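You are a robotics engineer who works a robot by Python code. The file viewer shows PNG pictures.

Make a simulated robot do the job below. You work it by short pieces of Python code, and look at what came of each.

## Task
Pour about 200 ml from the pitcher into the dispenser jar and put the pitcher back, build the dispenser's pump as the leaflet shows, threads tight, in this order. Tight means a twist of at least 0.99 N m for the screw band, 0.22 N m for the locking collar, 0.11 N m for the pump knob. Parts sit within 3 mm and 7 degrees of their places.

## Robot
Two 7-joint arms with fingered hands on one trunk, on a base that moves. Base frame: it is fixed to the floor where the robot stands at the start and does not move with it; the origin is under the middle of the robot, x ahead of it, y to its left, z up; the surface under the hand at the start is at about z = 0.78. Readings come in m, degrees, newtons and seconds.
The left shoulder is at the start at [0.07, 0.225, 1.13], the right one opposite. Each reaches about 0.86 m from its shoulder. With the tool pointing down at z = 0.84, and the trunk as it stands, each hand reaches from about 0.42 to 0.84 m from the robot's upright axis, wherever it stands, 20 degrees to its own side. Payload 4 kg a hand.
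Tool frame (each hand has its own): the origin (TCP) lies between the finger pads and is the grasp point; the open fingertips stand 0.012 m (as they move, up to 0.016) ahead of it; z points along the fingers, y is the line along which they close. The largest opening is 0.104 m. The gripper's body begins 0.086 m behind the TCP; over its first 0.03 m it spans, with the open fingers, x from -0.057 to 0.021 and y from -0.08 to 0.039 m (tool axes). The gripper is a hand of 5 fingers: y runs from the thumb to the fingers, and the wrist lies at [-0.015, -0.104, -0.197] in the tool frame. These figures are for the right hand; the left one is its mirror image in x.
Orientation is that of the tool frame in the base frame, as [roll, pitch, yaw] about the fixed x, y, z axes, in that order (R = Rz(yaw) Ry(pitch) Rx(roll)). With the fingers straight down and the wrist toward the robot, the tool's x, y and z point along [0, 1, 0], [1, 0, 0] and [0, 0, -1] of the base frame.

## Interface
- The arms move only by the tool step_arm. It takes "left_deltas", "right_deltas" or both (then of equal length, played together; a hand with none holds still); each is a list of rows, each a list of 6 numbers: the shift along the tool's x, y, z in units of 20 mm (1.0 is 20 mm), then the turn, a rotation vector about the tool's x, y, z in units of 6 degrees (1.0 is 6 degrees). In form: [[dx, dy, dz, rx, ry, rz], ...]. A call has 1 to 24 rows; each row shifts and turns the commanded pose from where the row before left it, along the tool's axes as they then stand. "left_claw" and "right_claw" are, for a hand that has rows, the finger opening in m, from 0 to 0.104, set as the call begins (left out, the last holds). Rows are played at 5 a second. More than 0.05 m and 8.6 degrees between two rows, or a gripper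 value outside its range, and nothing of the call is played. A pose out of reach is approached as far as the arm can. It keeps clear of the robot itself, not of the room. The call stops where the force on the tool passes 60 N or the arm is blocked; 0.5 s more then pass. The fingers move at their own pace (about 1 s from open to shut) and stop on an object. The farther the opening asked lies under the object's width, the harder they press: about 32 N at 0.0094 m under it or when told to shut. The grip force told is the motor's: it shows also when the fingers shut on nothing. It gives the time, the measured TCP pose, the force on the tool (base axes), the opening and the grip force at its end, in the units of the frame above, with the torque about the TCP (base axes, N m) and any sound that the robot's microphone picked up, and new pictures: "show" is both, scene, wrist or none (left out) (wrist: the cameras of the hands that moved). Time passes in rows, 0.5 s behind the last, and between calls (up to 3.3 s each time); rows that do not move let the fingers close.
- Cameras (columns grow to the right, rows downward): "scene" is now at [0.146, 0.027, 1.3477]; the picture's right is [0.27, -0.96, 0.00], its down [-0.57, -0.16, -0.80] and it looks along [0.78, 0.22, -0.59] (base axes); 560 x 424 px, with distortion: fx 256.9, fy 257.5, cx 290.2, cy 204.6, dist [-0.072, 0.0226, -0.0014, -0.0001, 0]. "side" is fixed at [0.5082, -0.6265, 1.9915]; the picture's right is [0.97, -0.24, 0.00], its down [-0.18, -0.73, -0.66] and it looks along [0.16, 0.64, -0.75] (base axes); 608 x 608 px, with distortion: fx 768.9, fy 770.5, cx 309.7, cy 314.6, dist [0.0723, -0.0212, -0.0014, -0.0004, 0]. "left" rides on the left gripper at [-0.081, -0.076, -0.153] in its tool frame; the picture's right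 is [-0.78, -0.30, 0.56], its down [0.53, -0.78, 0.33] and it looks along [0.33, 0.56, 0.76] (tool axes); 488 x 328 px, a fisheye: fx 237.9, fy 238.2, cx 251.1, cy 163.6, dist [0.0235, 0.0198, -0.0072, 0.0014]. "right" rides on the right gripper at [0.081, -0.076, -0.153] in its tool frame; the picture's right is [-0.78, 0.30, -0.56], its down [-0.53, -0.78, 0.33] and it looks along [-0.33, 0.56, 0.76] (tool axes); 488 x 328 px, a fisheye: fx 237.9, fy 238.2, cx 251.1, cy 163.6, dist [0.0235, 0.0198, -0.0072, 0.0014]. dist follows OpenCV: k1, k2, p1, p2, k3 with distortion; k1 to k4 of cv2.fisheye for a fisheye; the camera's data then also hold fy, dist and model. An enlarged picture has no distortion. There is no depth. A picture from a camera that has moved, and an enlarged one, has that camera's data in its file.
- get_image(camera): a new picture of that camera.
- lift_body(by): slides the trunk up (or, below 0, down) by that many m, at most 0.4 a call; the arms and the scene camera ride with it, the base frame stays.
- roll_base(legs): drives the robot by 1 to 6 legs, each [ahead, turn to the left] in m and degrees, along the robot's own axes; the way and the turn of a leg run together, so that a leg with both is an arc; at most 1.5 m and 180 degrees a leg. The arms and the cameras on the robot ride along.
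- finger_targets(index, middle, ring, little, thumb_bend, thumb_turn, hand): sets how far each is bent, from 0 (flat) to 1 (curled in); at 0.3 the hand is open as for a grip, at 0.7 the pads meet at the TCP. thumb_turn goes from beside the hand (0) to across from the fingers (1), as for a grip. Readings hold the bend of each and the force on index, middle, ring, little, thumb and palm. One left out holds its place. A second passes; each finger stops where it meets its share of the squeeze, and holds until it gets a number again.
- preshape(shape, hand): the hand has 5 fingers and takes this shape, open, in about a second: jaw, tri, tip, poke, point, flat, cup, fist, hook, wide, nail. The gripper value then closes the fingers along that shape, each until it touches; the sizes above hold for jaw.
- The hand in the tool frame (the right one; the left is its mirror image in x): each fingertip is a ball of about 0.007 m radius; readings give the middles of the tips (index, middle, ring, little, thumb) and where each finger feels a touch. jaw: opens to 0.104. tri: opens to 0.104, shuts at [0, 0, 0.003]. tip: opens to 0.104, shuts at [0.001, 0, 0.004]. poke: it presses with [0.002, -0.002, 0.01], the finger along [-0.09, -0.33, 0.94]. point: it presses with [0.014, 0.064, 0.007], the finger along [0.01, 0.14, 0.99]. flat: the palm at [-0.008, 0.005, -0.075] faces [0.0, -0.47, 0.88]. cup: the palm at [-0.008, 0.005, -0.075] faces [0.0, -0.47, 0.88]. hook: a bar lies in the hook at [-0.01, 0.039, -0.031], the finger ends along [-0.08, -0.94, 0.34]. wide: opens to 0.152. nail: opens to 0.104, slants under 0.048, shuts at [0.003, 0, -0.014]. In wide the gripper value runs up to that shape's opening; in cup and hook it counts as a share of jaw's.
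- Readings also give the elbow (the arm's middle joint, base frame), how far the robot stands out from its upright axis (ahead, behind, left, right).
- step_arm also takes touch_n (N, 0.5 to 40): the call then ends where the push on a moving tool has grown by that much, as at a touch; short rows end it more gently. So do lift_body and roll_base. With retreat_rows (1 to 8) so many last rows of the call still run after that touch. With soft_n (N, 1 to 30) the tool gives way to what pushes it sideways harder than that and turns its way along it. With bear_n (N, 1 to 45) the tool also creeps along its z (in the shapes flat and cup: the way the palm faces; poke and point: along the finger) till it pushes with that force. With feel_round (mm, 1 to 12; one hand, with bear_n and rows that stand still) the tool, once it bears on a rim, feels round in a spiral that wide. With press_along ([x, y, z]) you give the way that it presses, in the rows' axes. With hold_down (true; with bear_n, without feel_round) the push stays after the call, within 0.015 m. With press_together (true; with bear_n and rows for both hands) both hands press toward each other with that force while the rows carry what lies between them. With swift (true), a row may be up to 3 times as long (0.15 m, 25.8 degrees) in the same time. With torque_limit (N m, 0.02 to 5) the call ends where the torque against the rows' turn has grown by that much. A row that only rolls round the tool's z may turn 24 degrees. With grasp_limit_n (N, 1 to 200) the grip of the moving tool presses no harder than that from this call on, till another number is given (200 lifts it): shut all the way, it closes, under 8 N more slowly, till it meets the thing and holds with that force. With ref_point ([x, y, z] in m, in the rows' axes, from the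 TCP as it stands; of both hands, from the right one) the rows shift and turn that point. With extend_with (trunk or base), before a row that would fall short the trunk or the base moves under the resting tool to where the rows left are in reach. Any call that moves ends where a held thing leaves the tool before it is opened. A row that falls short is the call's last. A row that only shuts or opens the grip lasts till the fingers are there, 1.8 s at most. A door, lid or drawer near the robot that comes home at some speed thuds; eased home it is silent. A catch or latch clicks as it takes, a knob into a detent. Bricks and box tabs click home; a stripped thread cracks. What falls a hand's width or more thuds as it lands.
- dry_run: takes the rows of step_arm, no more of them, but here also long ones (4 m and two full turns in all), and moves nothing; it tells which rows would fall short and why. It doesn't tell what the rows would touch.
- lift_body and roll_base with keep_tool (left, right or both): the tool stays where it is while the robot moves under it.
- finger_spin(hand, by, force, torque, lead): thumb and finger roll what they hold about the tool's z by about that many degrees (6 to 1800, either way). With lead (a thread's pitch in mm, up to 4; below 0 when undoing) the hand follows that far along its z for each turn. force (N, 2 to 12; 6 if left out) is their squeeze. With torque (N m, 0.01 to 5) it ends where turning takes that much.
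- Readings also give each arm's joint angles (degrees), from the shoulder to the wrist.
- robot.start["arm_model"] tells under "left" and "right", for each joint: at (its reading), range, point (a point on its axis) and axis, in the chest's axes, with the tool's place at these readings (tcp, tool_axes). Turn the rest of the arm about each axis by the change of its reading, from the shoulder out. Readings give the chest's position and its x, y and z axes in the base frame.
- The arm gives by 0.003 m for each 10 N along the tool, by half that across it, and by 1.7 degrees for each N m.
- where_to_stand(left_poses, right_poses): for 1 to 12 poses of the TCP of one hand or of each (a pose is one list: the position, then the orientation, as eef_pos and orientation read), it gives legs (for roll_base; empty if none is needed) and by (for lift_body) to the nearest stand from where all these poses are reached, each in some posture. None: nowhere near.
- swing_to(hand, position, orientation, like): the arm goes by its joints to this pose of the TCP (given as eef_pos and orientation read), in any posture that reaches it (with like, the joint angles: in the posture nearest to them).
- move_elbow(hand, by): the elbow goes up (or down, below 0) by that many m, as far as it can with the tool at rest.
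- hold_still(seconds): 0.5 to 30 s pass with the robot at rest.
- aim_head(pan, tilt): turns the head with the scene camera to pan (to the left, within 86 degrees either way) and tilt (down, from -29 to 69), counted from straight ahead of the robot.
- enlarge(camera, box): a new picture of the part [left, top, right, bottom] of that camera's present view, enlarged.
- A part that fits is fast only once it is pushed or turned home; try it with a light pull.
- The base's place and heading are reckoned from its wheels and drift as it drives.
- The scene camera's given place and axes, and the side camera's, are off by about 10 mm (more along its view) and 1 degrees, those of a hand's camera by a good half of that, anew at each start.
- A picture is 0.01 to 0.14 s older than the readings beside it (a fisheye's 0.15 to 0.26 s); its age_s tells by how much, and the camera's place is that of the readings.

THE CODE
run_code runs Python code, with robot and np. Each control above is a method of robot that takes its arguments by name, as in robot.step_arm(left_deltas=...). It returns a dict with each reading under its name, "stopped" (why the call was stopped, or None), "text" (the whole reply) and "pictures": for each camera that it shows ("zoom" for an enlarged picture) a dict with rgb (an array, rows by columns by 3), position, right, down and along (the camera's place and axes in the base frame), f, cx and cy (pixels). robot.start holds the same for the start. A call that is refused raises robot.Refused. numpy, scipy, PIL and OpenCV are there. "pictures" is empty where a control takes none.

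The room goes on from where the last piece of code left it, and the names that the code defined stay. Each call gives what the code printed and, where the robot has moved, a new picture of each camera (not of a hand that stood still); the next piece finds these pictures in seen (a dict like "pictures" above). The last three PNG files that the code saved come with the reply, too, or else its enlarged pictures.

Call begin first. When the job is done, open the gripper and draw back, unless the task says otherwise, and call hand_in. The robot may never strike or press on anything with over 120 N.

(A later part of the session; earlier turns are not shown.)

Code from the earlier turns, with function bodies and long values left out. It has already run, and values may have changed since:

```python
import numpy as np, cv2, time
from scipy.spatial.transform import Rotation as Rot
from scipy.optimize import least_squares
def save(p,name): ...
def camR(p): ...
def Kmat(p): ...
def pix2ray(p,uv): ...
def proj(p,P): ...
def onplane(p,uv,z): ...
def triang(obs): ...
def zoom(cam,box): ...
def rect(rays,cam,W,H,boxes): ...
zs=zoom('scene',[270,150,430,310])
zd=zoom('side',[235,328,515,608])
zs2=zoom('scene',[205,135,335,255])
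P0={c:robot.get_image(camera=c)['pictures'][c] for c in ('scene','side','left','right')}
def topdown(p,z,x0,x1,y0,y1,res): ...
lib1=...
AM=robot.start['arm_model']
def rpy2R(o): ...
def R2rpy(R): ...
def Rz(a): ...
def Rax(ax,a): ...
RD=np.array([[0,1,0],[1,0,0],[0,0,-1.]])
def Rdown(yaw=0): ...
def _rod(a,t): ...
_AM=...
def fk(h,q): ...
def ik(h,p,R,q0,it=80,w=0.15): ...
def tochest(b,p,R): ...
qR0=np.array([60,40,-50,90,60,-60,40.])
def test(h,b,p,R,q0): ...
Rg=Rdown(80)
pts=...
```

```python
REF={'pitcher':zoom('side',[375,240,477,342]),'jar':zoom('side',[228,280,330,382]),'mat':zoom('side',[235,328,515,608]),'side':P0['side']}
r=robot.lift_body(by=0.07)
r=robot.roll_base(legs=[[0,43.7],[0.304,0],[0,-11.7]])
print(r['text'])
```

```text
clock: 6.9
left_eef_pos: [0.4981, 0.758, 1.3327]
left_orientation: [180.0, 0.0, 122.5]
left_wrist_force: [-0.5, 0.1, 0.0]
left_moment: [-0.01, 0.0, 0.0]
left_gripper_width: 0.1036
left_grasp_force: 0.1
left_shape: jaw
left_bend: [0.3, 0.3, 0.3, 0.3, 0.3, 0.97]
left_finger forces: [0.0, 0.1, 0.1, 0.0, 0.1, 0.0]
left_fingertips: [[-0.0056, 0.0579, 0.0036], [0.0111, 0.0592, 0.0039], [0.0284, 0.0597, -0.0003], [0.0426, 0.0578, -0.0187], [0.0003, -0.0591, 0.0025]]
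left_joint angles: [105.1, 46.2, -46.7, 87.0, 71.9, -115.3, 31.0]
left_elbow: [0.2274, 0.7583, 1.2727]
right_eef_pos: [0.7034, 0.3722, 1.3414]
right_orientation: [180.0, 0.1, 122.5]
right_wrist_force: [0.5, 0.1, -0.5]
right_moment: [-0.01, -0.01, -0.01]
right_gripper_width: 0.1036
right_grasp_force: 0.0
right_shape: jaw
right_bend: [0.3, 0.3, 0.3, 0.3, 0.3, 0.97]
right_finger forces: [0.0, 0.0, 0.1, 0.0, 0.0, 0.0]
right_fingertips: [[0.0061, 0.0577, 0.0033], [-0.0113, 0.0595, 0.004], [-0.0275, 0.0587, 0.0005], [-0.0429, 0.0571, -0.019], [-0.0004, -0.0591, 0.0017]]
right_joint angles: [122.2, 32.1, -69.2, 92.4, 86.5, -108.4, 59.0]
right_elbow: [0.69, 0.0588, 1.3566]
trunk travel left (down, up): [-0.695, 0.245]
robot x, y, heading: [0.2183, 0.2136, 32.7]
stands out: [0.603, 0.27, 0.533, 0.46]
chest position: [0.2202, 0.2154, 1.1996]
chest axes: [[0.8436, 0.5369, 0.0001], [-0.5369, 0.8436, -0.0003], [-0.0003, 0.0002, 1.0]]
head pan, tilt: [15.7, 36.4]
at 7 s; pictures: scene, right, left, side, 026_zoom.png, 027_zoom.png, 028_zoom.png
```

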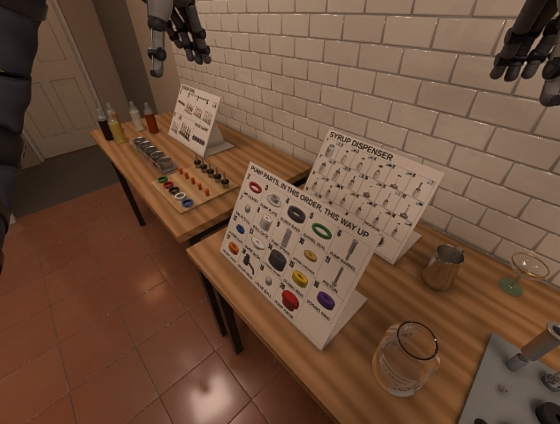

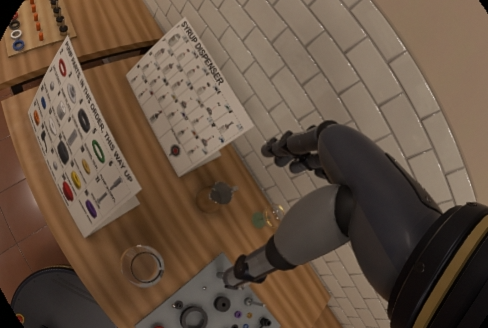

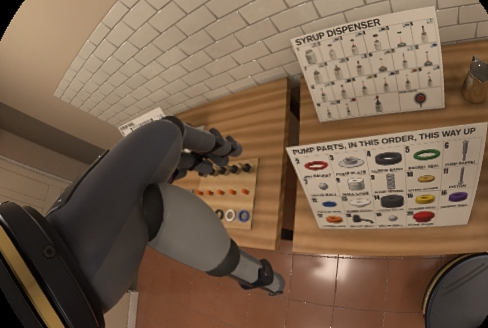

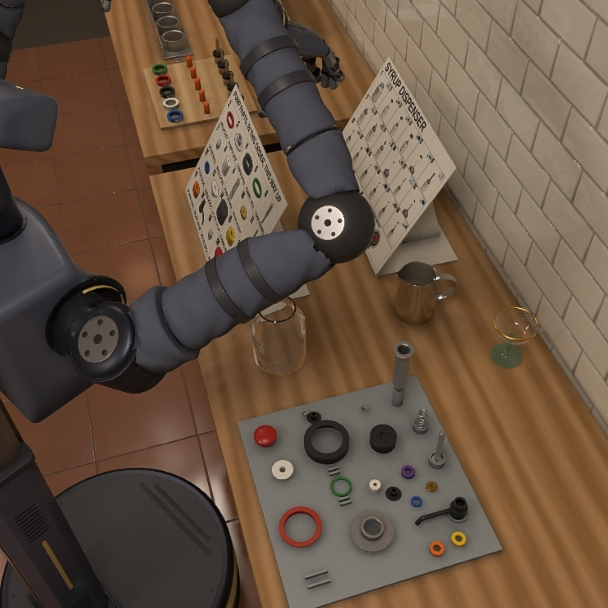

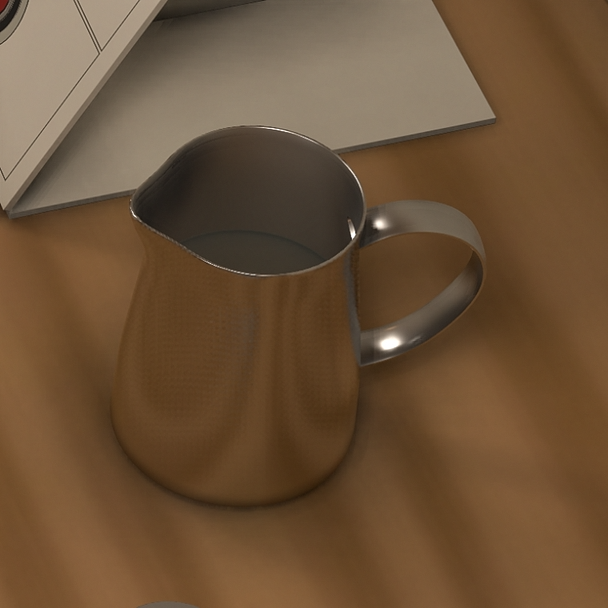

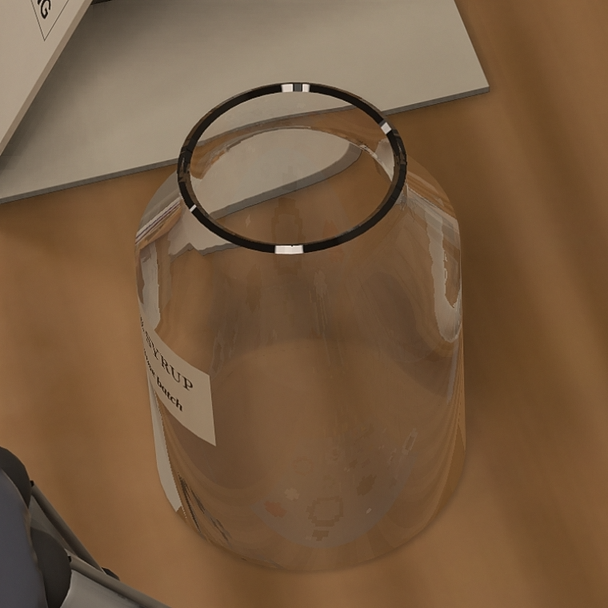

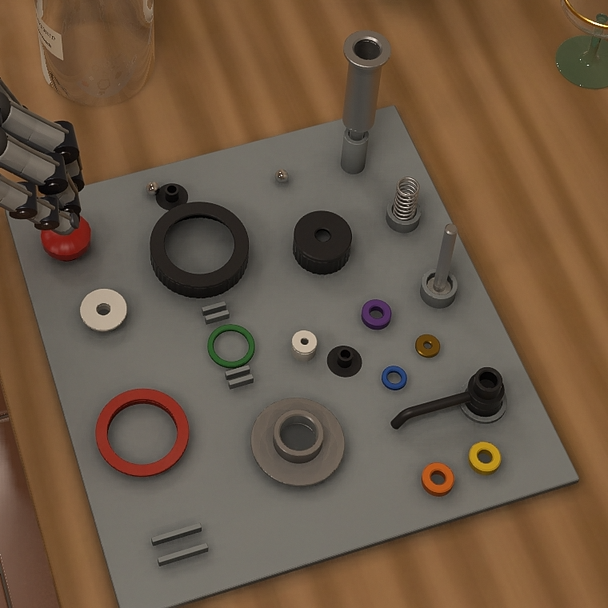

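```python
lib2 = r'''
S={}
def upd(r):
    for k,v in r.items():
        if k not in('pictures',): S[k]=v
    if r.get('stopped'): print('STOPPED:',r['stopped'])
    for ln in r.get('text','').split('\n'):
        key=ln.split(':')[0]
        if key not in r and not ln.startswith('at ') and ln.strip(): print('  >>',ln)
    return r
def pose(h): return np.array(S[h+'_eef_pos'],float),rpy2R(S[h+'_orientation'])
def st(h):
    print(h,'pos',S[h+'_eef_pos'],'rpy',S[h+'_orientation'],'F',S[h+'_wrist_force'],'M',S[h+'_moment'],'w',S[h+'_gripper_width'],'g',S[h+'_grasp_force'],'ff',S[h+'_finger forces'],'q',S[h+'_joint angles'],'t',S['clock'])
def mkrows(poses):
    rows=[]
    for (p0,R0),(p1,R1) in zip(poses[:-1],poses[1:]):
        rows.append([float(x) for x in np.r_[R0.T@(p1-p0)/0.02,np.degrees(Rot.from_matrix(R0.T@R1).as_rotvec())/6]])
    return rows
def interp(p0,R0,p1,R1,v=0.025,w=6,ease=True,nmin=1):
    rv=Rot.from_matrix(R0.T@R1).as_rotvec();d=np.linalg.norm(p1-p0);a=np.degrees(np.linalg.norm(rv))
    n=max(d/v,a/w)
    if ease and n>1.0:
        n=max(nmin,int(np.ceil(n))+2); wt=np.ones(n); wt[0]=wt[-1]=0.35
        if n>4: wt[1]=wt[-2]=0.75
        s=np.r_[0,np.cumsum(wt)]/wt.sum()
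    else:
        n=max(nmin,int(np.ceil(n)),1); s=np.linspace(0,1,n+1)
    return [(p0+(p1-p0)*t,R0@Rot.from_rotvec(rv*t).as_matrix()) for t in s]
def play(h,rows,claw=None,**kw):
    r=None
    for i in range(0,len(rows),24):
        a={h+'_deltas':rows[i:i+24]}
        if claw is not None and i==0: a[h+'_claw']=float(claw)
        r=upd(robot.step_arm(**a,**kw))
        if r['stopped']: break
    return r
def move(h,p=None,R=None,v=0.025,w=6,claw=None,via=(),ease=True,**kw):
    p0,R0=pose(h); ps=[(p0,R0)]
    for pp,RR in list(via)+[(p,R)]:
        pp=ps[-1][0] if pp is None else np.array(pp,float); RR=ps[-1][1] if RR is None else RR
        ps+=interp(*ps[-1],pp,RR,v,w,ease)[1:]
    return play(h,mkrows(ps),claw,**kw)
def rel(h,d,v=0.025,claw=None,ease=True,**kw):
    p0,R0=pose(h); return play(h,mkrows(interp(p0,R0,p0+np.array(d,float),R0,v,6,ease)),claw,**kw)
def dry(h,wps):
    ps=[pose(h)]
    for pp,RR in wps: ps+=interp(*ps[-1],np.array(pp,float),RR,0.1,20,False)[1:]
    r=robot.dry_run(**{h+'_deltas':mkrows(ps)}); return r['text']
def still(t=0.5): return upd(robot.hold_still(seconds=t))
def img(c): return robot.get_image(camera=c)['pictures'][c]
def dummy(): save(np.zeros((8,8,3),np.uint8),'z.png')
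'''
open('lib2.py','w').write(lib2); exec(lib2)
upd(r)
upd(robot.aim_head(pan=-20,tilt=48))
CAL=[]
def snap(h):
    still(0.5); p=img(h); CAL.append(dict(h=h,pose=pose(h),pic=p,chest=S['chest position'])); return p
print(dry('right',[((0.72,0.22,1.12),Rdown(40)),((0.8,0.25,1.08),Rdown(70))]))
snap('right')
r=move('right',(0.72,0.22,1.15),Rdown(40)); st('right'); snap('right'); st('right')
for c in CAL:
    p,R=c['pose']; print(R.T@(c['pic']['position']-p), Rot.from_matrix(R.T@camR(c['pic'])).as_rotvec(degrees=True))
p=robot.start['pictures']['right'];R=rpy2R(robot.start['right_orientation']);print(R.T@(p['position']-robot.start['right_eef_pos']),Rot.from_matrix(R.T@camR(p)).as_rotvec(degrees=True))
```

```text
every row is in reach
right fingertips at the last pose, as now bent (base frame): [[0.813, 0.306, 1.077], [0.83, 0.301, 1.076], [0.846, 0.295, 1.08], [0.859, 0.288, 1.099], [0.779, 0.194, 1.078]]
right pos [0.7198, 0.2207, 1.1494] rpy [179.8, 0.0, 130.1] F [-0.4, 0.1, -0.5] M [-0.02, -0.02, 0.04] w 0.1036 g 0.1 ff [0.0, 0.1, 0.0, 0.1, 0.1, 0.0] q [108.8, 74.9, -77.1, 131.3, 86.1, -85.7, 49.6] t 11.7
right pos [0.7198, 0.2206, 1.1496] rpy [179.8, -0.1, 130.1] F [0.7, 0.1, 0.7] M [-0.03, -0.01, -0.02] w 0.1036 g 0.1 ff [0.0, 0.0, 0.0, 0.0, 0.1, 0.0] q [108.8, 74.9, -77.0, 131.3, 86.1, -85.7, 49.7] t 12.2
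[ 0.0805 -0.0773 -0.1532] [-38.4405  38.4389 143.7525]
[ 0.082  -0.0767 -0.1531] [-38.6097  38.4539 143.64  ]
[ 0.0803 -0.076  -0.153 ] [-38.4236  38.4905 143.7514]
at 12 s; pictures: scene, right, side
```

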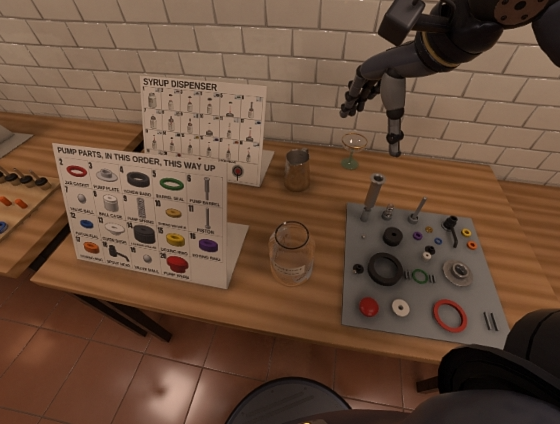

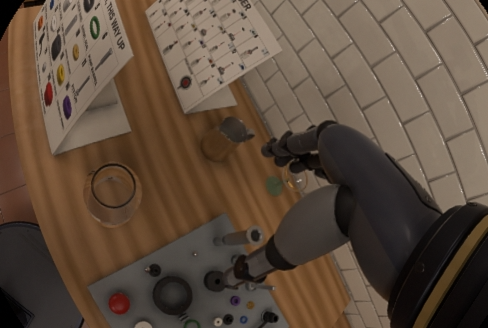

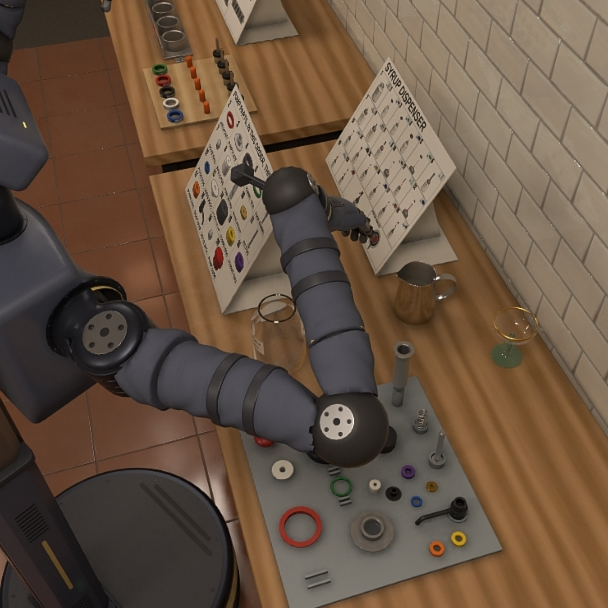

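```python
sc=img('scene')
L1=np.array([triang([(sc,a),(P0['side'],b)])[0] for a,b in [((53,143),(238,84)),((227,165),(287,206)),((225,290),(223,315)),((81,271),(185,190))]])
L2=np.array([triang([(sc,a),(P0['side'],b)])[0] for a,b in [((141,73),(389,57)),((268,85),(457,168)),((260,186),(376,276))]])
print(L1,L2)
L2=np.vstack([L2,L2[0]+L2[2]-L2[1]])
def tiles(cam,full,pts3,size):
    H,W=full['rgb'].shape[:2]; out=[]
    uv=proj(full,pts3); ok=((pts3-full['position'])@full['along']>0)
    uv=uv[ok]
    if len(uv)==0: return out
    x0,y0=np.maximum(uv.min(0),0); x1,y1=np.minimum(uv.max(0),[W,H])
    if x1-x0<15 or y1-y0<15: return out
    sw=size; sh=size*H/W
    nx=int(np.ceil((x1-x0)/sw)); ny=int(np.ceil((y1-y0)/sh))
    for cx in (np.linspace(x0+sw/2,x1-sw/2,nx) if nx>1 else [(x0+x1)/2]):
        for cy in (np.linspace(y0+sh/2,y1-sh/2,ny) if ny>1 else [(y0+y1)/2]):
            cx=np.clip(cx,sw/2,W-sw/2); cy=np.clip(cy,sh/2,H-sh/2)
            out.append(zoom(cam,[cx-sw/2,cy-sh/2,cx+sw/2,cy+sh/2]))
    return out
def calsnap(h):
    still(0.5); p=img(h)
    d=dict(h=h,pose=pose(h),pic=p,t1=tiles(h,p,L1,170),t2=tiles(h,p,L2,150)); CAL.append(d); return d
CAL=[]
t0=time.time();d=calsnap('right');print(time.time()-t0,len(d['t1']),len(d['t2']))
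print({k:v for k,v in d['t2'][0].items() if k!='rgb'},d['pic']['along'])
wps=[((0.75,0.30,1.15),Rdown(75)),((0.66,0.33,1.15),Rdown(20)),((0.68,0.42,1.17),Rax([0.5,-1,0],35)@Rdown(45)),((0.72,0.30,1.13),Rax([1,-0.3,0],35)@Rdown(50)),((0.70,0.50,1.17),Rax([0,-1,0],25)@Rdown(20)),((0.80,0.25,1.12),Rdown(100))]
print(dry('right',wps))
save(d['t2'][0],'a.png')
```

```text
[[0.7062 0.8866 1.0573]
 [0.7348 0.4776 1.0378]
 [0.5888 0.4924 0.7332]
 [0.5627 0.9837 0.6831]] [[1.0504 0.8768 1.0814]
 [1.0693 0.4772 1.0684]
 [0.9327 0.4879 0.7879]]
6.150006055831909 2 2
{'position': array([0.608 , 0.2334, 1.3026]), 'right': array([ 0.7255, -0.4051,  0.5565]), 'down': array([-0.2496, -0.9082, -0.3358]), 'along': array([ 0.6414,  0.1047, -0.76  ]), 'f': 628.6, 'cx': 332.8, 'cy': 599.2, 'age_s': 0.231} [ 0.6414  0.1047 -0.76  ]
every row is in reach
right fingertips at the last pose, as now bent (base frame): [[0.784, 0.305, 1.117], [0.8, 0.309, 1.115], [0.817, 0.312, 1.119], [0.832, 0.313, 1.138], [0.81, 0.191, 1.118]]
at 13 s; pictures: scene, side, a.png
```

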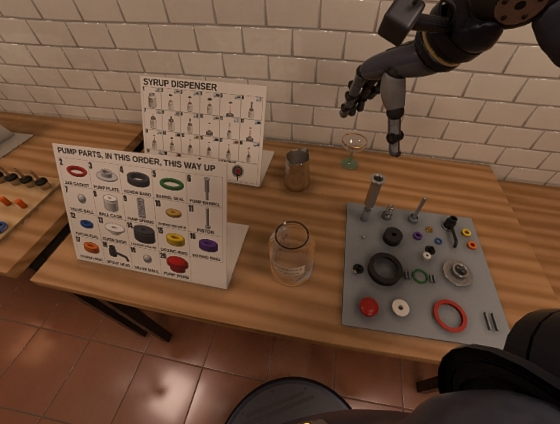

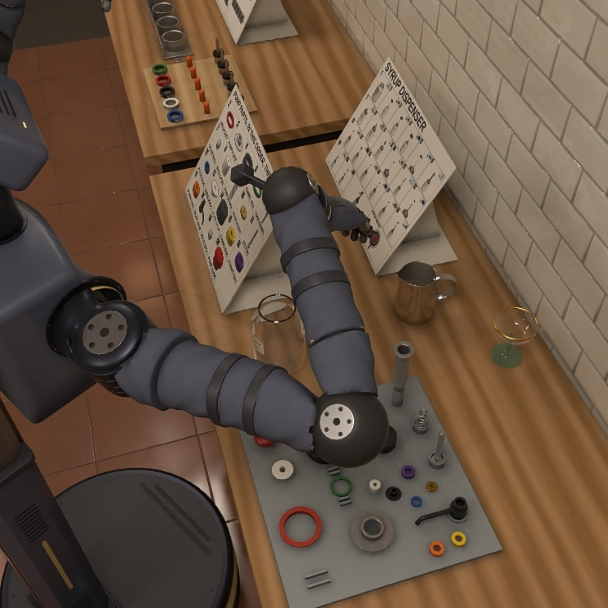

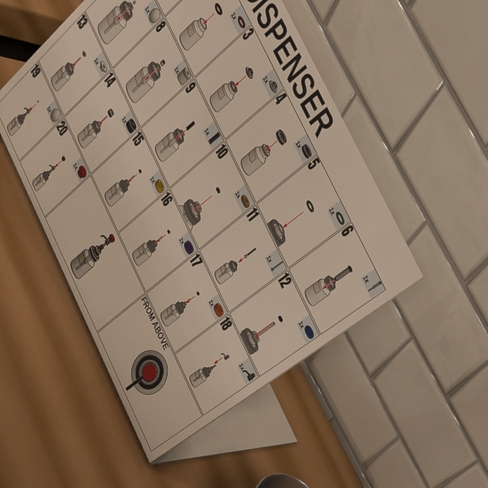

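```python
L1[2]=[0.565,0.465,0.78];L1[3]=[0.55,0.87,0.78];L1[0]=[0.69,0.87,1.07];L1[1]=[0.71,0.465,1.07]
for p,R in wps:
    r=move('right',p,R,v=0.035,w=7)
    if r['stopped']: break
    d=calsnap('right'); print(pose('right')[0]-p,S['right_joint angles'],S['right_elbow'],len(d['t1']),len(d['t2']))
save(np.vstack([np.hstack([c['pic']['rgb'] for c in CAL[1:4]]),np.hstack([c['pic']['rgb'] for c in CAL[4:7]])]),'a.png')
```

```text
[ 0.0004 -0.0002 -0.0005] [101.0, 62.9, -75.6, 111.8, 98.4, -74.1, 9.6] [0.6893, -0.0913, 1.235] 2 2
[-0.0014 -0.0011  0.0004] [113.7, 43.6, -83.0, 129.3, 81.0, -101.7, 94.7] [0.7111, 0.0041, 1.3048] 2 4
[ 0.0006 -0.001  -0.0006] [111.9, 37.4, -93.4, 136.0, 38.6, -89.8, 84.6] [0.7143, 0.0447, 1.3015] 6 4
[ 0.0019  0.0035 -0.0003] [99.1, 85.1, -92.8, 142.0, 43.5, -37.9, 70.6] [0.6194, -0.1892, 1.2114] 2 2
[-0.0015 -0.0012  0.0004] [113.7, 12.8, -95.5, 105.2, 54.2, -103.3, 95.1] [0.681, 0.1786, 1.3367] 6 6
[-0.0018 -0.0013  0.0001] [100.9, 67.4, -85.4, 97.4, 118.2, -73.6, -37.0] [0.6782, -0.1104, 1.2376] 1 2
at 29 s; pictures: scene, right, side, a.png
```

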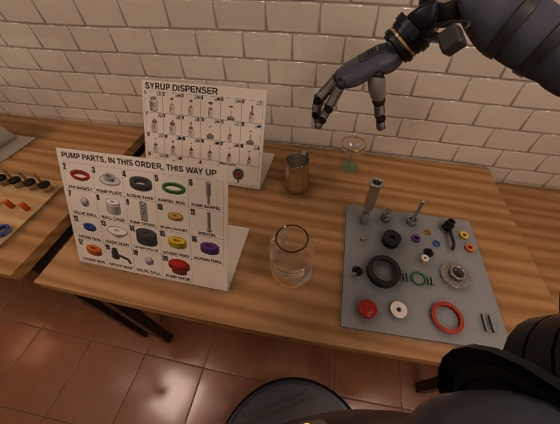

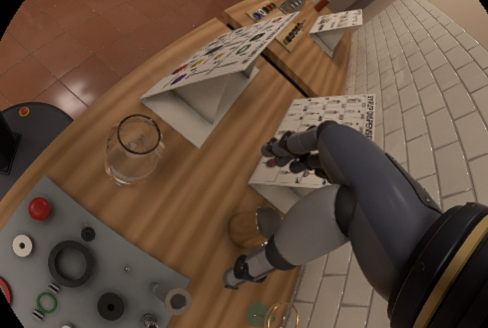

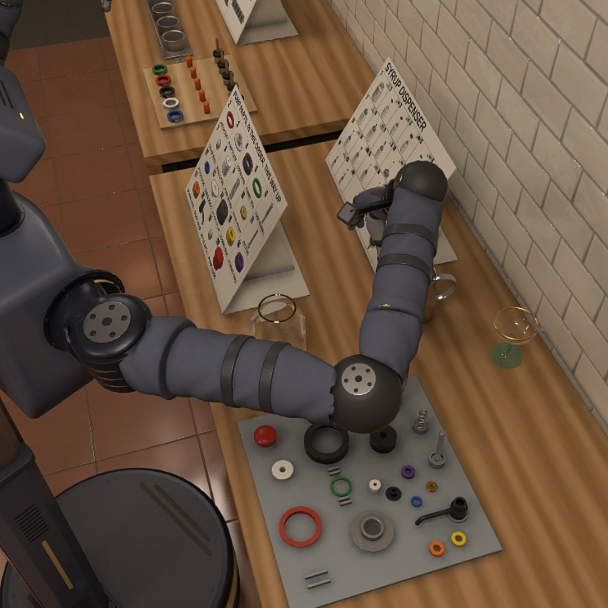

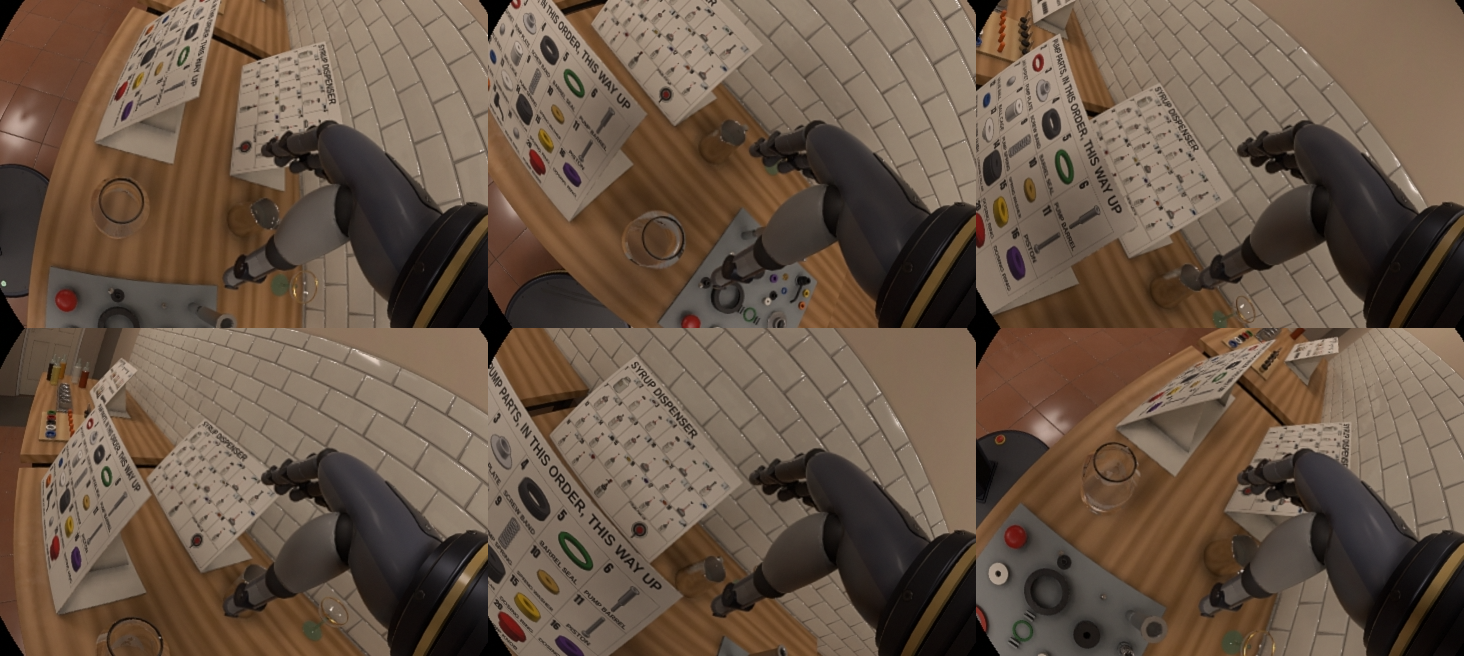

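```python
wl=[((0.55,0.72,1.22),Rdown(10)),((0.62,0.78,1.19),Rdown(-30)),((0.56,0.72,1.20),Rax([0,-1,0],35)@Rdown(10)),((0.55,0.85,1.20),Rax([-1,0,0],30)@Rdown(20)),((0.60,0.64,1.20),Rdown(45)),((0.58,0.72,1.2),Rax([0,-1,0],20)@Rdown(-15))]
t=dry('left',wl);print(t)
d=calsnap('left')
if t.startswith('every row'):
  for p,R in wl:
    r=move('left',p,R,v=0.035,w=7)
    if r['stopped']: break
    d=calsnap('left'); print(pose('left')[0]-p,S['left_joint angles'],S['left_elbow'],len(d['t1']),len(d['t2']))
cl=[c for c in CAL if c['h']=='left']
if len(cl)>=7: save(np.vstack([np.hstack([c['pic']['rgb'] for c in cl[1:4]]),np.hstack([c['pic']['rgb'] for c in cl[4:7]])])[::2,::2],'a.png')
else: dummy()
```

```text
every row is in reach
left fingertips at the last pose, as now bent (base frame): [[0.631, 0.7, 1.216], [0.636, 0.716, 1.217], [0.64, 0.732, 1.223], [0.634, 0.747, 1.241], [0.526, 0.736, 1.179]]
[-0.002   0.0004  0.0003] [91.6, 51.7, -52.0, 98.2, 81.7, -94.7, 21.0] [0.2064, 0.7685, 1.2215] 4 4
[ 0.     -0.0006 -0.0002] [91.5, 35.7, -50.5, 55.9, 93.1, -96.4, -39.6] [0.2966, 0.7447, 1.2236] 6 4
[ 0.0018  0.0009 -0.0006] [65.8, 71.7, -41.4, 119.6, 70.2, -48.2, 30.4] [0.0851, 0.7647, 1.1655] 4 4
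[-0.0009 -0.0008 -0.0005] [92.1, 45.9, -48.8, 51.1, 92.3, -98.8, 5.4] [0.2377, 0.7613, 1.2207] 4 2
[0.0003 0.0003 0.0006] [102.4, 36.7, -69.5, 102.9, 68.6, -105.8, 70.8] [0.2836, 0.7401, 1.2655] 4 4
[ 0.0003  0.0009 -0.0003] [86.7, 61.8, -57.9, 100.3, 97.7, -62.8, -10.2] [0.1507, 0.7729, 1.2013] 6 4
at 46 s; pictures: scene, left, side, a.png
```

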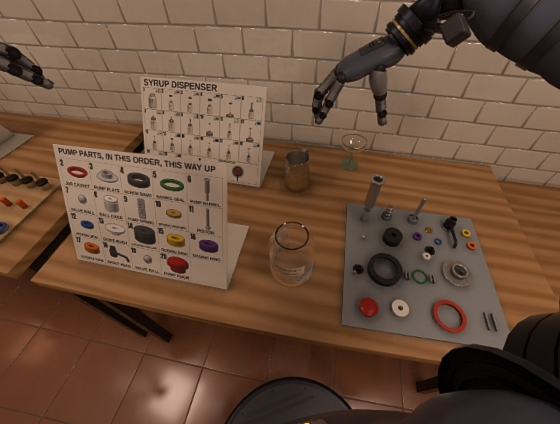

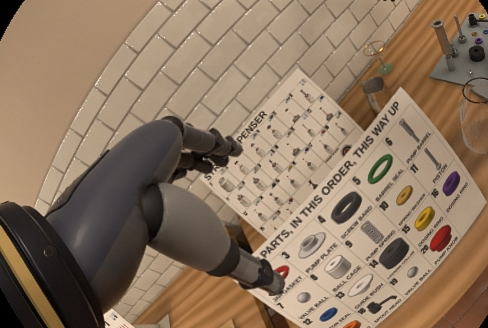

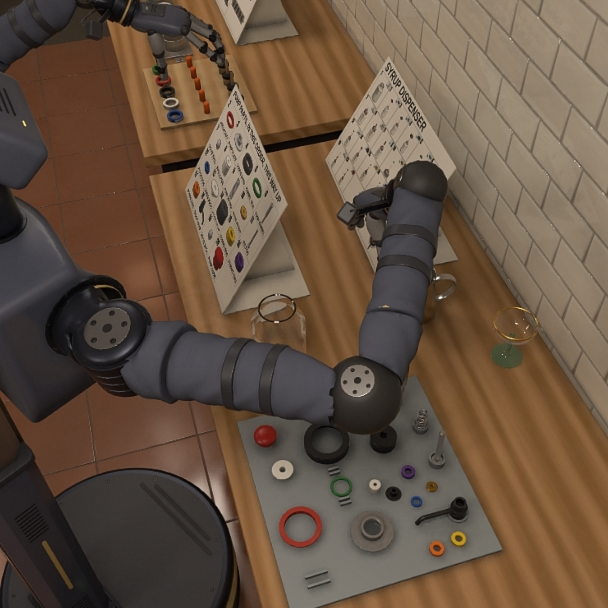

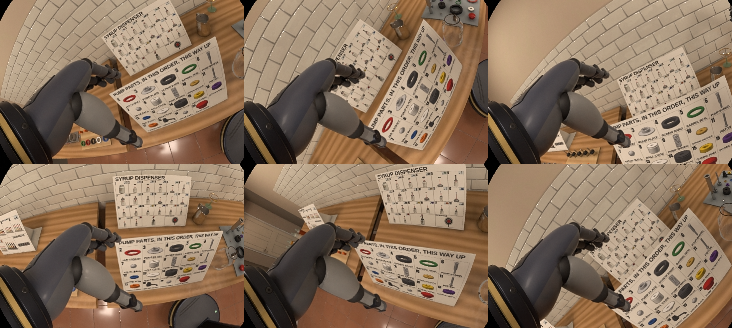

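```python
for cam,sz in (('scene',110),('side',150)):
    p=img(cam); CAL.append(dict(h=cam,pic=p,t1=tiles(cam,p,L1,sz),t2=tiles(cam,p,L2,sz)))
RW,RH=1000,800
def plane_pts(L,uv):
    uv=np.array(uv,float).reshape(-1,2); return L[0]+np.outer(uv[:,0]/RW,L[1]-L[0])+np.outer(uv[:,1]/RH,L[3]-L[0])
cq=np.float32([[0,0],[RW,0],[RW,RH],[0,RH]])
def Hplane(t,L): # ref->tile
    Rc=camR(t);M=np.c_[(L[1]-L[0])/RW,(L[3]-L[0])/RH,L[0]-t['position']]
    return Kmat(t)@Rc.T@M
def gray(t): return cv2.cvtColor(t['rgb'],cv2.COLOR_RGB2GRAY)
def warp(t,Hm):
    g=cv2.warpPerspective(gray(t),Hm,(RW,RH),flags=cv2.INTER_CUBIC|cv2.WARP_INVERSE_MAP)
    m=np.zeros(t['rgb'].shape[:2],np.uint8);m[4:-4,4:-4]=255
    return g,cv2.warpPerspective(m,Hm,(RW,RH),flags=cv2.INTER_NEAREST|cv2.WARP_INVERSE_MAP)
cl=[c for c in CAL if c['h']=='left']
refs=[]
for key,L in (('t1',L1),('t2',L2)):
    ref=np.zeros((RH,RW),np.uint8)
    for t in cl[4][key]:
        g,m=warp(t,Hplane(t,L)); ref[m>0]=g[m>0]
    refs.append(ref)
save(np.hstack(refs)[::2,::2],'a.png')
sift=cv2.SIFT_create(4000,contrastThreshold=0.02)
OBS=[]
for li,(key,L) in enumerate((('t1',L1),('t2',L2))):
    ref=refs[li]; mk=np.zeros_like(ref); mk[60:-60,60:-60]=255
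    kr,dr=sift.detectAndCompute(ref,None)
    G=cv2.goodFeaturesToTrack(cv2.GaussianBlur(ref,(0,0),2),70,0.03,55,mask=mk,blockSize=21).reshape(-1,2).round().astype(int)
    for ci,c in enumerate(CAL):
        n=0
        for t in c[key]:
            H0=Hplane(t,L); g,m=warp(t,H0)
            k,d=sift.detectAndCompute(g,m)
            if d is None or len(k)<15: continue
            ms=[a for a,b in cv2.BFMatcher().knnMatch(d,dr,k=2) if a.distance<0.8*b.distance]
            ms=[a for a in ms if np.hypot(*(np.array(k[a.queryIdx].pt)-kr[a.trainIdx].pt))<160]
            if len(ms)<15: continue
            Hh,inl=cv2.findHomography(np.float32([kr[a.trainIdx].pt for a in ms]),np.float32([k[a.queryIdx].pt for a in ms]),cv2.RANSAC,2.5)
            if Hh is None or inl.sum()<14: continue
            H1=H0@Hh; g,m=warp(t,H1)
            for gi,(x,y) in enumerate(G):
                a=26;b=32
                if m[y-b:y+b+1,x-b:x+b+1].min()==0: continue
                cc=cv2.matchTemplate(cv2.GaussianBlur(g[y-b:y+b+1,x-b:x+b+1],(0,0),1.2),cv2.GaussianBlur(ref[y-a:y+a+1,x-a:x+a+1],(0,0),1.2),cv2.TM_CCOEFF_NORMED)
                _,mx,_,(i,j)=cv2.minMaxLoc(cc)
                if mx<0.88 or min(i,j)==0 or max(i,j)==cc.shape[0]-1: continue
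                dx=0.5*(cc[j,i-1]-cc[j,i+1])/(cc[j,i-1]-2*cc[j,i]+cc[j,i+1]);dy=0.5*(cc[j-1,i]-cc[j+1,i])/(cc[j-1,i]-2*cc[j,i]+cc[j+1,i])
                q=H1@[x+i-(b-a)+dx,y+j-(b-a)+dy,1];q=q[:2]/q[2]
                OBS.append((ci,li*100+gi,(q[0]-t['cx'])/t['f'],(q[1]-t['cy'])/t['f'],t['f'],plane_pts(L,(x,y))[0]));n+=1
        print((li,ci,c['h'],n),end=' ')
```

```text
(0, 0, 'right', 103) (0, 1, 'right', 110) (0, 2, 'right', 92) (0, 3, 'right', 202) (0, 4, 'right', 97) (0, 5, 'right', 109) (0, 6, 'right', 0) (0, 7, 'left', 130) (0, 8, 'left', 181) (0, 9, 'left', 249) (0, 10, 'left', 146) (0, 11, 'left', 240) (0, 12, 'left', 185) (0, 13, 'left', 208) (0, 14, 'scene', 101) (0, 15, 'side', 100) (1, 0, 'right', 119) (1, 1, 'right', 103) (1, 2, 'right', 211) (1, 3, 'right', 229) (1, 4, 'right', 124) (1, 5, 'right', 294) (1, 6, 'right', 54) (1, 7, 'left', 138) (1, 8, 'left', 251) (1, 9, 'left', 151) (1, 10, 'left', 256) (1, 11, 'left', 140) (1, 12, 'left', 251) (1, 13, 'left', 206) (1, 14, 'scene', 204) (1, 15, 'side', 64)
at 46 s; pictures: a.png
```

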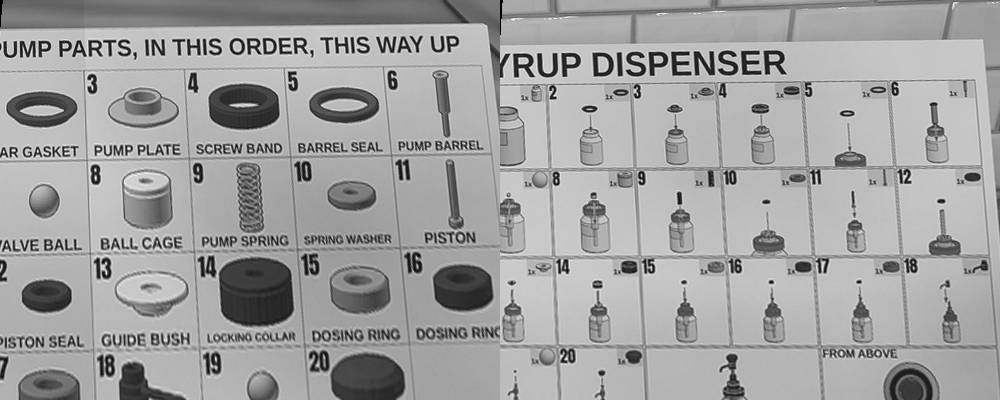

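```python
from scipy.sparse import lil_matrix
ids=sorted(set(o[1] for o in OBS)); idx={k:i for i,k in enumerate(ids)}
X0=np.zeros((len(ids),3))
for o in OBS: X0[idx[o[1]]]=o[5]
oc=np.array([o[0] for o in OBS]);op=np.array([idx[o[1]] for o in OBS]);on=np.array([[o[2],o[3]] for o in OBS]);of=np.array([o[4] for o in OBS])
cams=['right','left','scene','side'];NC=len(CAL)
Cp=np.array([c['pic']['position'] for c in CAL]);CR=np.array([camR(c['pic']) for c in CAL]);ck=np.array([cams.index(c['h']) for c in CAL])
def unpack(x):
    m=x[:24].reshape(4,6);v=x[24:24+6*NC].reshape(NC,6);X=x[24+6*NC:].reshape(-1,3)
    Rm=Rot.from_rotvec(m[:,3:]).as_matrix();Rv=Rot.from_rotvec(v[:,3:]).as_matrix()
    R=CR@Rm[ck]@Rv;p=Cp+np.einsum('nij,nj->ni',CR,m[ck,:3]+v[:,:3]);return m,v,X,R,p
def BA(sp,sr):
    def res(x):
        m,v,X,R,p=unpack(x);c=np.einsum('nji,nj->ni',R[oc],X[op]-p[oc])
        e=(c[:,:2]/c[:,2:]-on)*of[:,None]/0.3
        return np.r_[e.ravel(),(v/np.r_[[sp]*3,[sr]*3]).ravel(),(m/0.02).ravel()]
    x0=np.r_[np.zeros(24+6*NC),X0.ravel()]
    sp_=lil_matrix((2*len(OBS)+6*NC+24,len(x0)),dtype=int)
    for i in range(len(OBS)):
        for r_ in (2*i,2*i+1):
            sp_[r_,6*ck[oc[i]]:6*ck[oc[i]]+6]=1;sp_[r_,24+6*oc[i]:30+6*oc[i]]=1;sp_[r_,24+6*NC+3*op[i]:27+6*NC+3*op[i]]=1
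    for i in range(6*NC): sp_[2*len(OBS)+i,24+i]=1
    for i in range(24): sp_[2*len(OBS)+6*NC+i,i]=1
    from scipy.optimize._numdiff import approx_derivative
    import scipy.sparse as ss
    x=x0
    for it in range(12):
        r_=res(x);J=approx_derivative(res,x,sparsity=sp_,abs_step=1e-7).tocsr()
        w=np.ones(len(r_));n=2*len(OBS)
        if it>3: w[:n]=1/np.sqrt(1+(r_[:n]/2)**2)
        Jw=ss.diags(w)@J;A=(Jw.T@Jw).toarray();x=x-np.linalg.solve(A+1e-3*np.eye(len(x)),Jw.T@(w*r_))
    r_=res(x);cov=np.linalg.inv(A+1e-3*np.eye(len(x)))
    return x,r_[:2*len(OBS)].reshape(-1,2)*0.3,np.sqrt(np.diag(cov))[:24].reshape(4,6)
x,e,sd=BA(0.0005,0.002)
m,v,X,Rf,pf=unpack(x)
print('median px',np.median(np.abs(e)))
sc_=np.r_[[1000]*3,[57.3]*3]
print(m*sc_);print(sd*sc_);print(v*sc_)
dummy()
```

```text
median px 0.02662703254940784
[[-4.104  -1.4068 -4.709  -0.2522 -0.0686  0.4943]
 [ 2.2134  0.4132  4.9556  0.372   0.0645  0.1028]
 [ 4.4726 13.756  21.2109 -1.0651 -0.7757 -0.8064]
 [-6.2947 -5.2949 -3.202   0.0125 -0.7432  0.2326]]
[[0.4699 0.454  0.5414 0.0638 0.0724 0.0617]
 [0.4942 0.3936 0.5726 0.073  0.0636 0.0623]
 [0.7583 0.7751 0.8855 0.1295 0.125  0.1247]
 [1.6315 1.4342 1.8923 0.1251 0.1298 0.1246]]
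[[ 1.2894  0.4187 -0.3065  0.071   0.0178 -0.0504]
 [-0.204  -0.1293  0.6771 -0.0094  0.014   0.0227]
 [ 0.1169  0.781   0.0514  0.0796 -0.0229  0.0047]
 [-0.5001 -0.0404  0.3013 -0.0588  0.0373 -0.0009]
 [-0.3173 -1.0033 -0.0238 -0.0871 -0.0007  0.0302]
 [-0.17   -0.1802 -1.0109  0.0251  0.0108  0.0214]
 [-0.2173  0.1525  0.3086 -0.0228 -0.057  -0.0227]
 [ 0.5213 -0.1032  0.8886  0.0017 -0.0029 -0.0507]
 [-0.0331 -0.4577 -1.6697  0.0262 -0.0281 -0.0246]
 [-1.0915  0.0129  0.2139  0.0067 -0.0064  0.1118]
 [ 0.1717 -0.1142  0.5996 -0.0285 -0.0147  0.0185]
 [-0.3244  0.1818  0.5373  0.0233  0.0748  0.004 ]
 [ 0.5131  0.3476  0.1959 -0.0487  0.048  -0.0811]
 [ 0.2442  0.133  -0.7625  0.023  -0.0699  0.0231]
 [ 0.0028  0.0086  0.0133 -0.0107 -0.0078 -0.0081]
 [-0.0039 -0.0033 -0.002   0.0001 -0.0074  0.0023]]
at 46 s; pictures: z.png
```

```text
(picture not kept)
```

```python
HE={}
for h in ('right','left'):
    ii=[i for i,c in enumerate(CAL) if c['h']==h]
    T=np.array([CAL[i]['pose'][1].T@(pf[i]-CAL[i]['pose'][0]) for i in ii]);Rr=Rot.from_matrix([CAL[i]['pose'][1].T@Rf[i] for i in ii])
    Rm=Rr.mean();HE[h]=(T.mean(0),Rm.as_matrix())
    print(h,T.mean(0),'sd mm',T.std(0)*1000,'rot sd',(Rr*Rm.inv()).as_rotvec(degrees=True).std(0))
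    T0=np.array([CAL[i]['pose'][1].T@(Cp[i]-CAL[i]['pose'][0]) for i in ii]);print('  nominal',T0.mean(0),T0.std(0)*1000)
    # implied tcp from fitted camera vs reading, base axes
    for i in ii:
        Rt=Rf[i]@Rm.as_matrix().T;pt=pf[i]-Rt@T.mean(0)
        print('   ',(pt-CAL[i]['pose'][0])*1000,Rot.from_matrix(Rt@CAL[i]['pose'][1].T).as_rotvec(degrees=True),'| cam',CR[i]@v[i,:3]*1000)
MOUNT={c:m[i].copy() for i,c in enumerate(cams)}
import pickle
pickle.dump(dict(MOUNT=MOUNT,HE=HE,X=X,ids=ids),open('cal.pkl','wb'))
for li in (0,1):
    Y=X[[i for i,k in enumerate(ids) if k//100==li]];u,s,vt=np.linalg.svd(Y-Y.mean(0));print(Y.mean(0),vt[2],s[2]/np.sqrt(len(Y)),Y.min(0),Y.max(0))
dummy()
```

```text
right [ 0.0869 -0.0793 -0.1551] sd mm [0.6806 1.0269 0.3709] rot sd [0.0367 0.0748 0.0471]
  nominal [ 0.0814 -0.0766 -0.1533] [0.7391 1.2423 0.4185]
    [ 0.2609 -0.4516  0.6926] [-0.0256 -0.045   0.0767] | cam [ 0.6343 -0.9347  0.8098]
    [-0.4087 -0.355   0.2147] [0.0328 0.0266 0.0404] | cam [ 0.106   0.3997 -0.588 ]
    [ 0.5739  0.5337 -0.3816] [0.1046 0.046  0.0131] | cam [-0.3289 -0.68   -0.236 ]
    [0.4677 1.7467 0.4445] [-0.0446 -0.0781 -0.0636] | cam [ 0.0794  0.3844 -0.4341]
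    [-0.7848 -1.143  -0.6663] [0.0422 0.0283 0.022 ] | cam [-0.2521  0.7624  0.6805]
    [-0.954   0.1821 -0.4405] [ 0.0715 -0.009  -0.0547] | cam [-0.8882  0.3685  0.3984]
    [ 1.1989  0.8735 -0.4159] [-0.0715 -0.095  -0.0369] | cam [ 0.0178 -0.0057 -0.4066]
left [-0.0807 -0.0752 -0.1481] sd mm [0.7722 0.335  0.1935] rot sd [0.0311 0.0544 0.0461]
  nominal [-0.0809 -0.077  -0.1532] [0.8616 0.608  0.8219]
    [-0.9562  0.5703 -0.0935] [-0.0321 -0.0221 -0.022 ] | cam [ 0.4414  0.0878 -0.9325]
    [ 0.2991  0.3629 -0.0027] [ 0.0347  0.0297 -0.0425] | cam [-0.4144 -0.8676  1.4401]
    [ 0.7595  0.9638 -0.0424] [ 0.0508 -0.0432  0.0254] | cam [0.8389 0.5846 0.438 ]
    [ 0.2819 -0.1496  0.2095] [-0.0734 -0.0264  0.0402] | cam [ 0.5934  0.0725 -0.2116]
    [-0.2645 -0.3411  0.7548] [ 0.055   0.0617 -0.0368] | cam [ 0.0589  0.3597 -0.5423]
    [ 1.0127 -0.6199 -0.0877] [-0.0104 -0.0888  0.0358] | cam [-0.115  -0.3246 -0.5512]
    [-0.1896 -0.5474 -0.3533] [-0.0002  0.0235 -0.0754] | cam [-0.7709 -0.2069  0.1475]
[0.6324 0.681  0.9416] [ 0.8649  0.0504 -0.4994] 9.6156415169827e-06 [0.568  0.4985 0.835 ] [0.6973 0.8406 1.0368]
[0.9855 0.6802 0.9417] [-0.8665 -0.0166  0.4989] 0.00016224858887950273 [0.9229 0.5123 0.839 ] [1.0493 0.8547 1.0499]
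at 46 s; pictures: z.png
```

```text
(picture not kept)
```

```python
lib3 = r'''
from scipy.ndimage import map_coordinates, gaussian_filter
def fix(p,cam):
    p=dict(p); m=MOUNT[cam]; R=camR(p)
    p['position']=np.array(p['position'])+R@m[:3]; R=R@Rot.from_rotvec(m[3:]).as_matrix()
    p['right'],p['down'],p['along']=R.T; p['cam']=cam; return p
def img(c): return fix(robot.get_image(camera=c)['pictures'][c],c)
def zoom(cam,box): return fix(robot.enlarge(camera=cam,box=[float(b) for b in box])['pictures']['zoom'],cam)
_full={}
def full(cam):
    if cam not in _full or _full[cam][0]!=S['clock']: _full[cam]=(S['clock'],img(cam))
    return _full[cam][1]
def look(cam,P,size):
    f=full(cam);H,W=f['rgb'].shape[:2];uv=proj(f,P)[0];d=np.linalg.norm(np.array(P)-f['position'])
    s=min(max(size/d*f['f'],W/8),H-2)/2
    cx=np.clip(uv[0],s,W-s);cy=np.clip(uv[1],s,H-s)
    return zoom(cam,[cx-s,cy-s,cx+s,cy+s])
def basis(n):
    n=np.array(n,float);n/=np.linalg.norm(n);a=np.array([1.,0,0]) if abs(n[0])<0.9 else np.array([0,1.,0]);a=a-n*(a@n);a/=np.linalg.norm(a);return a,np.cross(n,a),n
def circ(c,r,n=(0,0,1),ang=None):
    ang=np.radians(np.arange(0,360,3.) if ang is None else ang);a,b,n=basis(n)
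    return np.array(c)+r*(np.outer(np.cos(ang),a)+np.outer(np.sin(ang),b))
def draw(p,curves=(),pts=(),gain=1.0,scale=1,grid=False):
    im=np.clip(255*(p['rgb']/255.)**(1/gain),0,255).astype(np.uint8)
    if scale!=1: im=cv2.resize(im,None,fx=scale,fy=scale,interpolation=cv2.INTER_CUBIC)
    im=np.ascontiguousarray(im)
    cols=[(0,255,0),(0,255,255),(255,0,255),(255,255,0),(255,80,80),(120,120,255)]
    for i,c in enumerate(curves):
        for u in (proj(p,c)+0.5)*scale-0.5:
            if np.all(np.abs(u)<5000): cv2.circle(im,(int(round(u[0]*16)),int(round(u[1]*16))),10,cols[i%6],-1,cv2.LINE_AA,4)
    for u in pts:
        u=(np.array(u)+0.5)*scale-0.5; cv2.circle(im,(int(round(u[0]*16)),int(round(u[1]*16))),14,(255,0,0),-1,cv2.LINE_AA,4)
    if grid:
        for k in range(0,im.shape[1],50*scale): cv2.line(im,(k,0),(k,6),(255,255,0),1); cv2.putText(im,str(k//scale),(k,16),0,0.33,(255,255,0),1)
        for k in range(50*scale,im.shape[0],50*scale): cv2.line(im,(0,k),(6,k),(255,255,0),1); cv2.putText(im,str(k//scale),(7,k+3),0,0.33,(255,255,0),1)
    return im
def row(ims,name=None,h=None):
    ims=[i['rgb'] if isinstance(i,dict) else i for i in ims]
    if h: ims=[cv2.resize(i,(int(i.shape[1]*h/i.shape[0]),h),interpolation=cv2.INTER_AREA) for i in ims]
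    H=max(i.shape[0] for i in ims); o=np.hstack([np.pad(i,((0,H-i.shape[0]),(0,0),(0,0))) for i in ims])
    if name: save(o,name)
    return o
def edges(p,P,Pn,win,pol=0,sig=1.0,chan=None):
    """P 3D points on a curve, Pn the same moved outward; finds strongest edge along the picture normal. pol=+1: brighter outside"""
    key=('_g',sig)
    if key not in p: p[key]=gaussian_filter(np.sqrt(p['rgb'].astype(float))*16,(sig,sig,0))
    g=p[key]; uv=proj(p,P); t=np.gradient(uv,axis=0); bad=np.linalg.norm(t,axis=1)>3*np.median(np.linalg.norm(t,axis=1))+3
    n=np.c_[t[:,1],-t[:,0]]; n/=np.linalg.norm(n,axis=1,keepdims=True)+1e-12
    n*=np.sign(np.sum(n*(proj(p,Pn)-uv),axis=1)+1e-12)[:,None]
    s=np.arange(-win,win+0.01,0.25); Q=uv[:,None]+n[:,None]*s[None,:,None]
    pr=np.stack([map_coordinates(g[...,k],[Q[...,1],Q[...,0]],order=1,mode='nearest') for k in range(3)],-1)
    d=np.gradient(pr,0.25,axis=1); d=gaussian_filter(d,(0,2,0))
    if chan is not None: e=(d@np.array(chan,float))*(pol if pol else 1); e=e if pol else np.abs(e)
    else: e=np.linalg.norm(d,axis=2)/np.sqrt(3) if pol==0 else d.mean(2)*pol
    k=e.argmax(1); ok=(k>0)&(k<len(s)-1)&~bad; H,W=g.shape[:2]
    ok&=(uv[:,0]>win)&(uv[:,0]<W-win)&(uv[:,1]>win)&(uv[:,1]<H-win)
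    return uv+n*s[k][:,None],n,e.max(1),ok
def fitc(pics,c,r,n=(0,0,1),free='xyzr',wins=(10,5,3),pol=0,arcs=None,thr=1.5,chan=None,verbose=True):
    """arcs: None, or per picture list of (a0,a1) in degrees measured from the direction toward the camera"""
    if isinstance(pics,dict): pics=[pics]
    x=np.r_[c,r,np.array(n[:2],float)/n[2]].astype(float); fi=[i for i,k in enumerate('xyzrab') if k in free]
    def cc(x,ang,dr=0): return circ(x[:3],x[3]+dr,(x[4],x[5],1),ang)
    for win in wins:
        ob=[]
        for ip,p in enumerate(pics):
            az=np.degrees(np.arctan2(*(p['position']-x[:3])[1::-1])); A=arcs[ip] if isinstance(arcs,dict) else arcs
            for a0,a1 in (A or [(0,358)]):
                ang=az+np.arange(a0,a1+0.1,2.)
                q,nn,e,ok=edges(p,cc(x,ang),cc(x,ang,0.0005),win,pol,chan=chan); ok&=e>thr
                ob.append((p,ang[ok],q[ok],nn[ok]))
        def res(y):
            z=x.copy();z[fi]=y
            return np.concatenate([np.sum((proj(p,cc(z,a))-q)*nn,axis=1) for p,a,q,nn in ob if len(a)])
        y=x[fi]
        for fs in (win/3,0.5): y=least_squares(res,y,loss='cauchy',f_scale=fs,x_scale=[0.001 if i<4 else 0.05 for i in fi]).x
        x[fi]=y
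    e=res(y)
    if verbose: print('circle c',np.round(x[:3],5),'r %.2f'%(x[3]*1000),'tilt',np.round(np.degrees(x[4:]),1),'inl %d/%d'%((abs(e)<1).sum(),len(e)),'med %.2f'%np.median(abs(e)))
    return dict(c=x[:3].copy(),r=x[3],n=np.r_[x[4:],1]/np.linalg.norm(np.r_[x[4:],1]),P=cc(x,None),inl=int((abs(e)<1).sum()))
'''
open('lib3.py','w').write(lib3); exec(lib3)
r=move('right',(0.84,0.28,1.08),Rdown(80)); still(); st('right')
ZP=[look(c,(0.95,0.37,0.85),0.19) for c in ('right','side','scene')]
ZJ=[look(c,(0.67,0.32,0.86),0.2) for c in ('right','side','scene')]
row([draw(z,gain=1.4,grid=True) for z in ZP],'a.png');row([draw(z,gain=1.4,grid=True) for z in ZJ],'b.png')
```

```text
right pos [0.8402, 0.2819, 1.0791] rpy [-179.7, -0.1, 170.2] F [-0.1, -1.0, -0.7] M [-0.01, -0.02, 0.01] w 0.1036 g 0.2 ff [0.0, 0.1, 0.1, 0.0, 0.0, 0.0] q [100.3, 63.7, -90.4, 95.9, 105.6, -63.0, -16.9] t 47.8
at 48 s; pictures: scene, right, side, a.png, b.png
```

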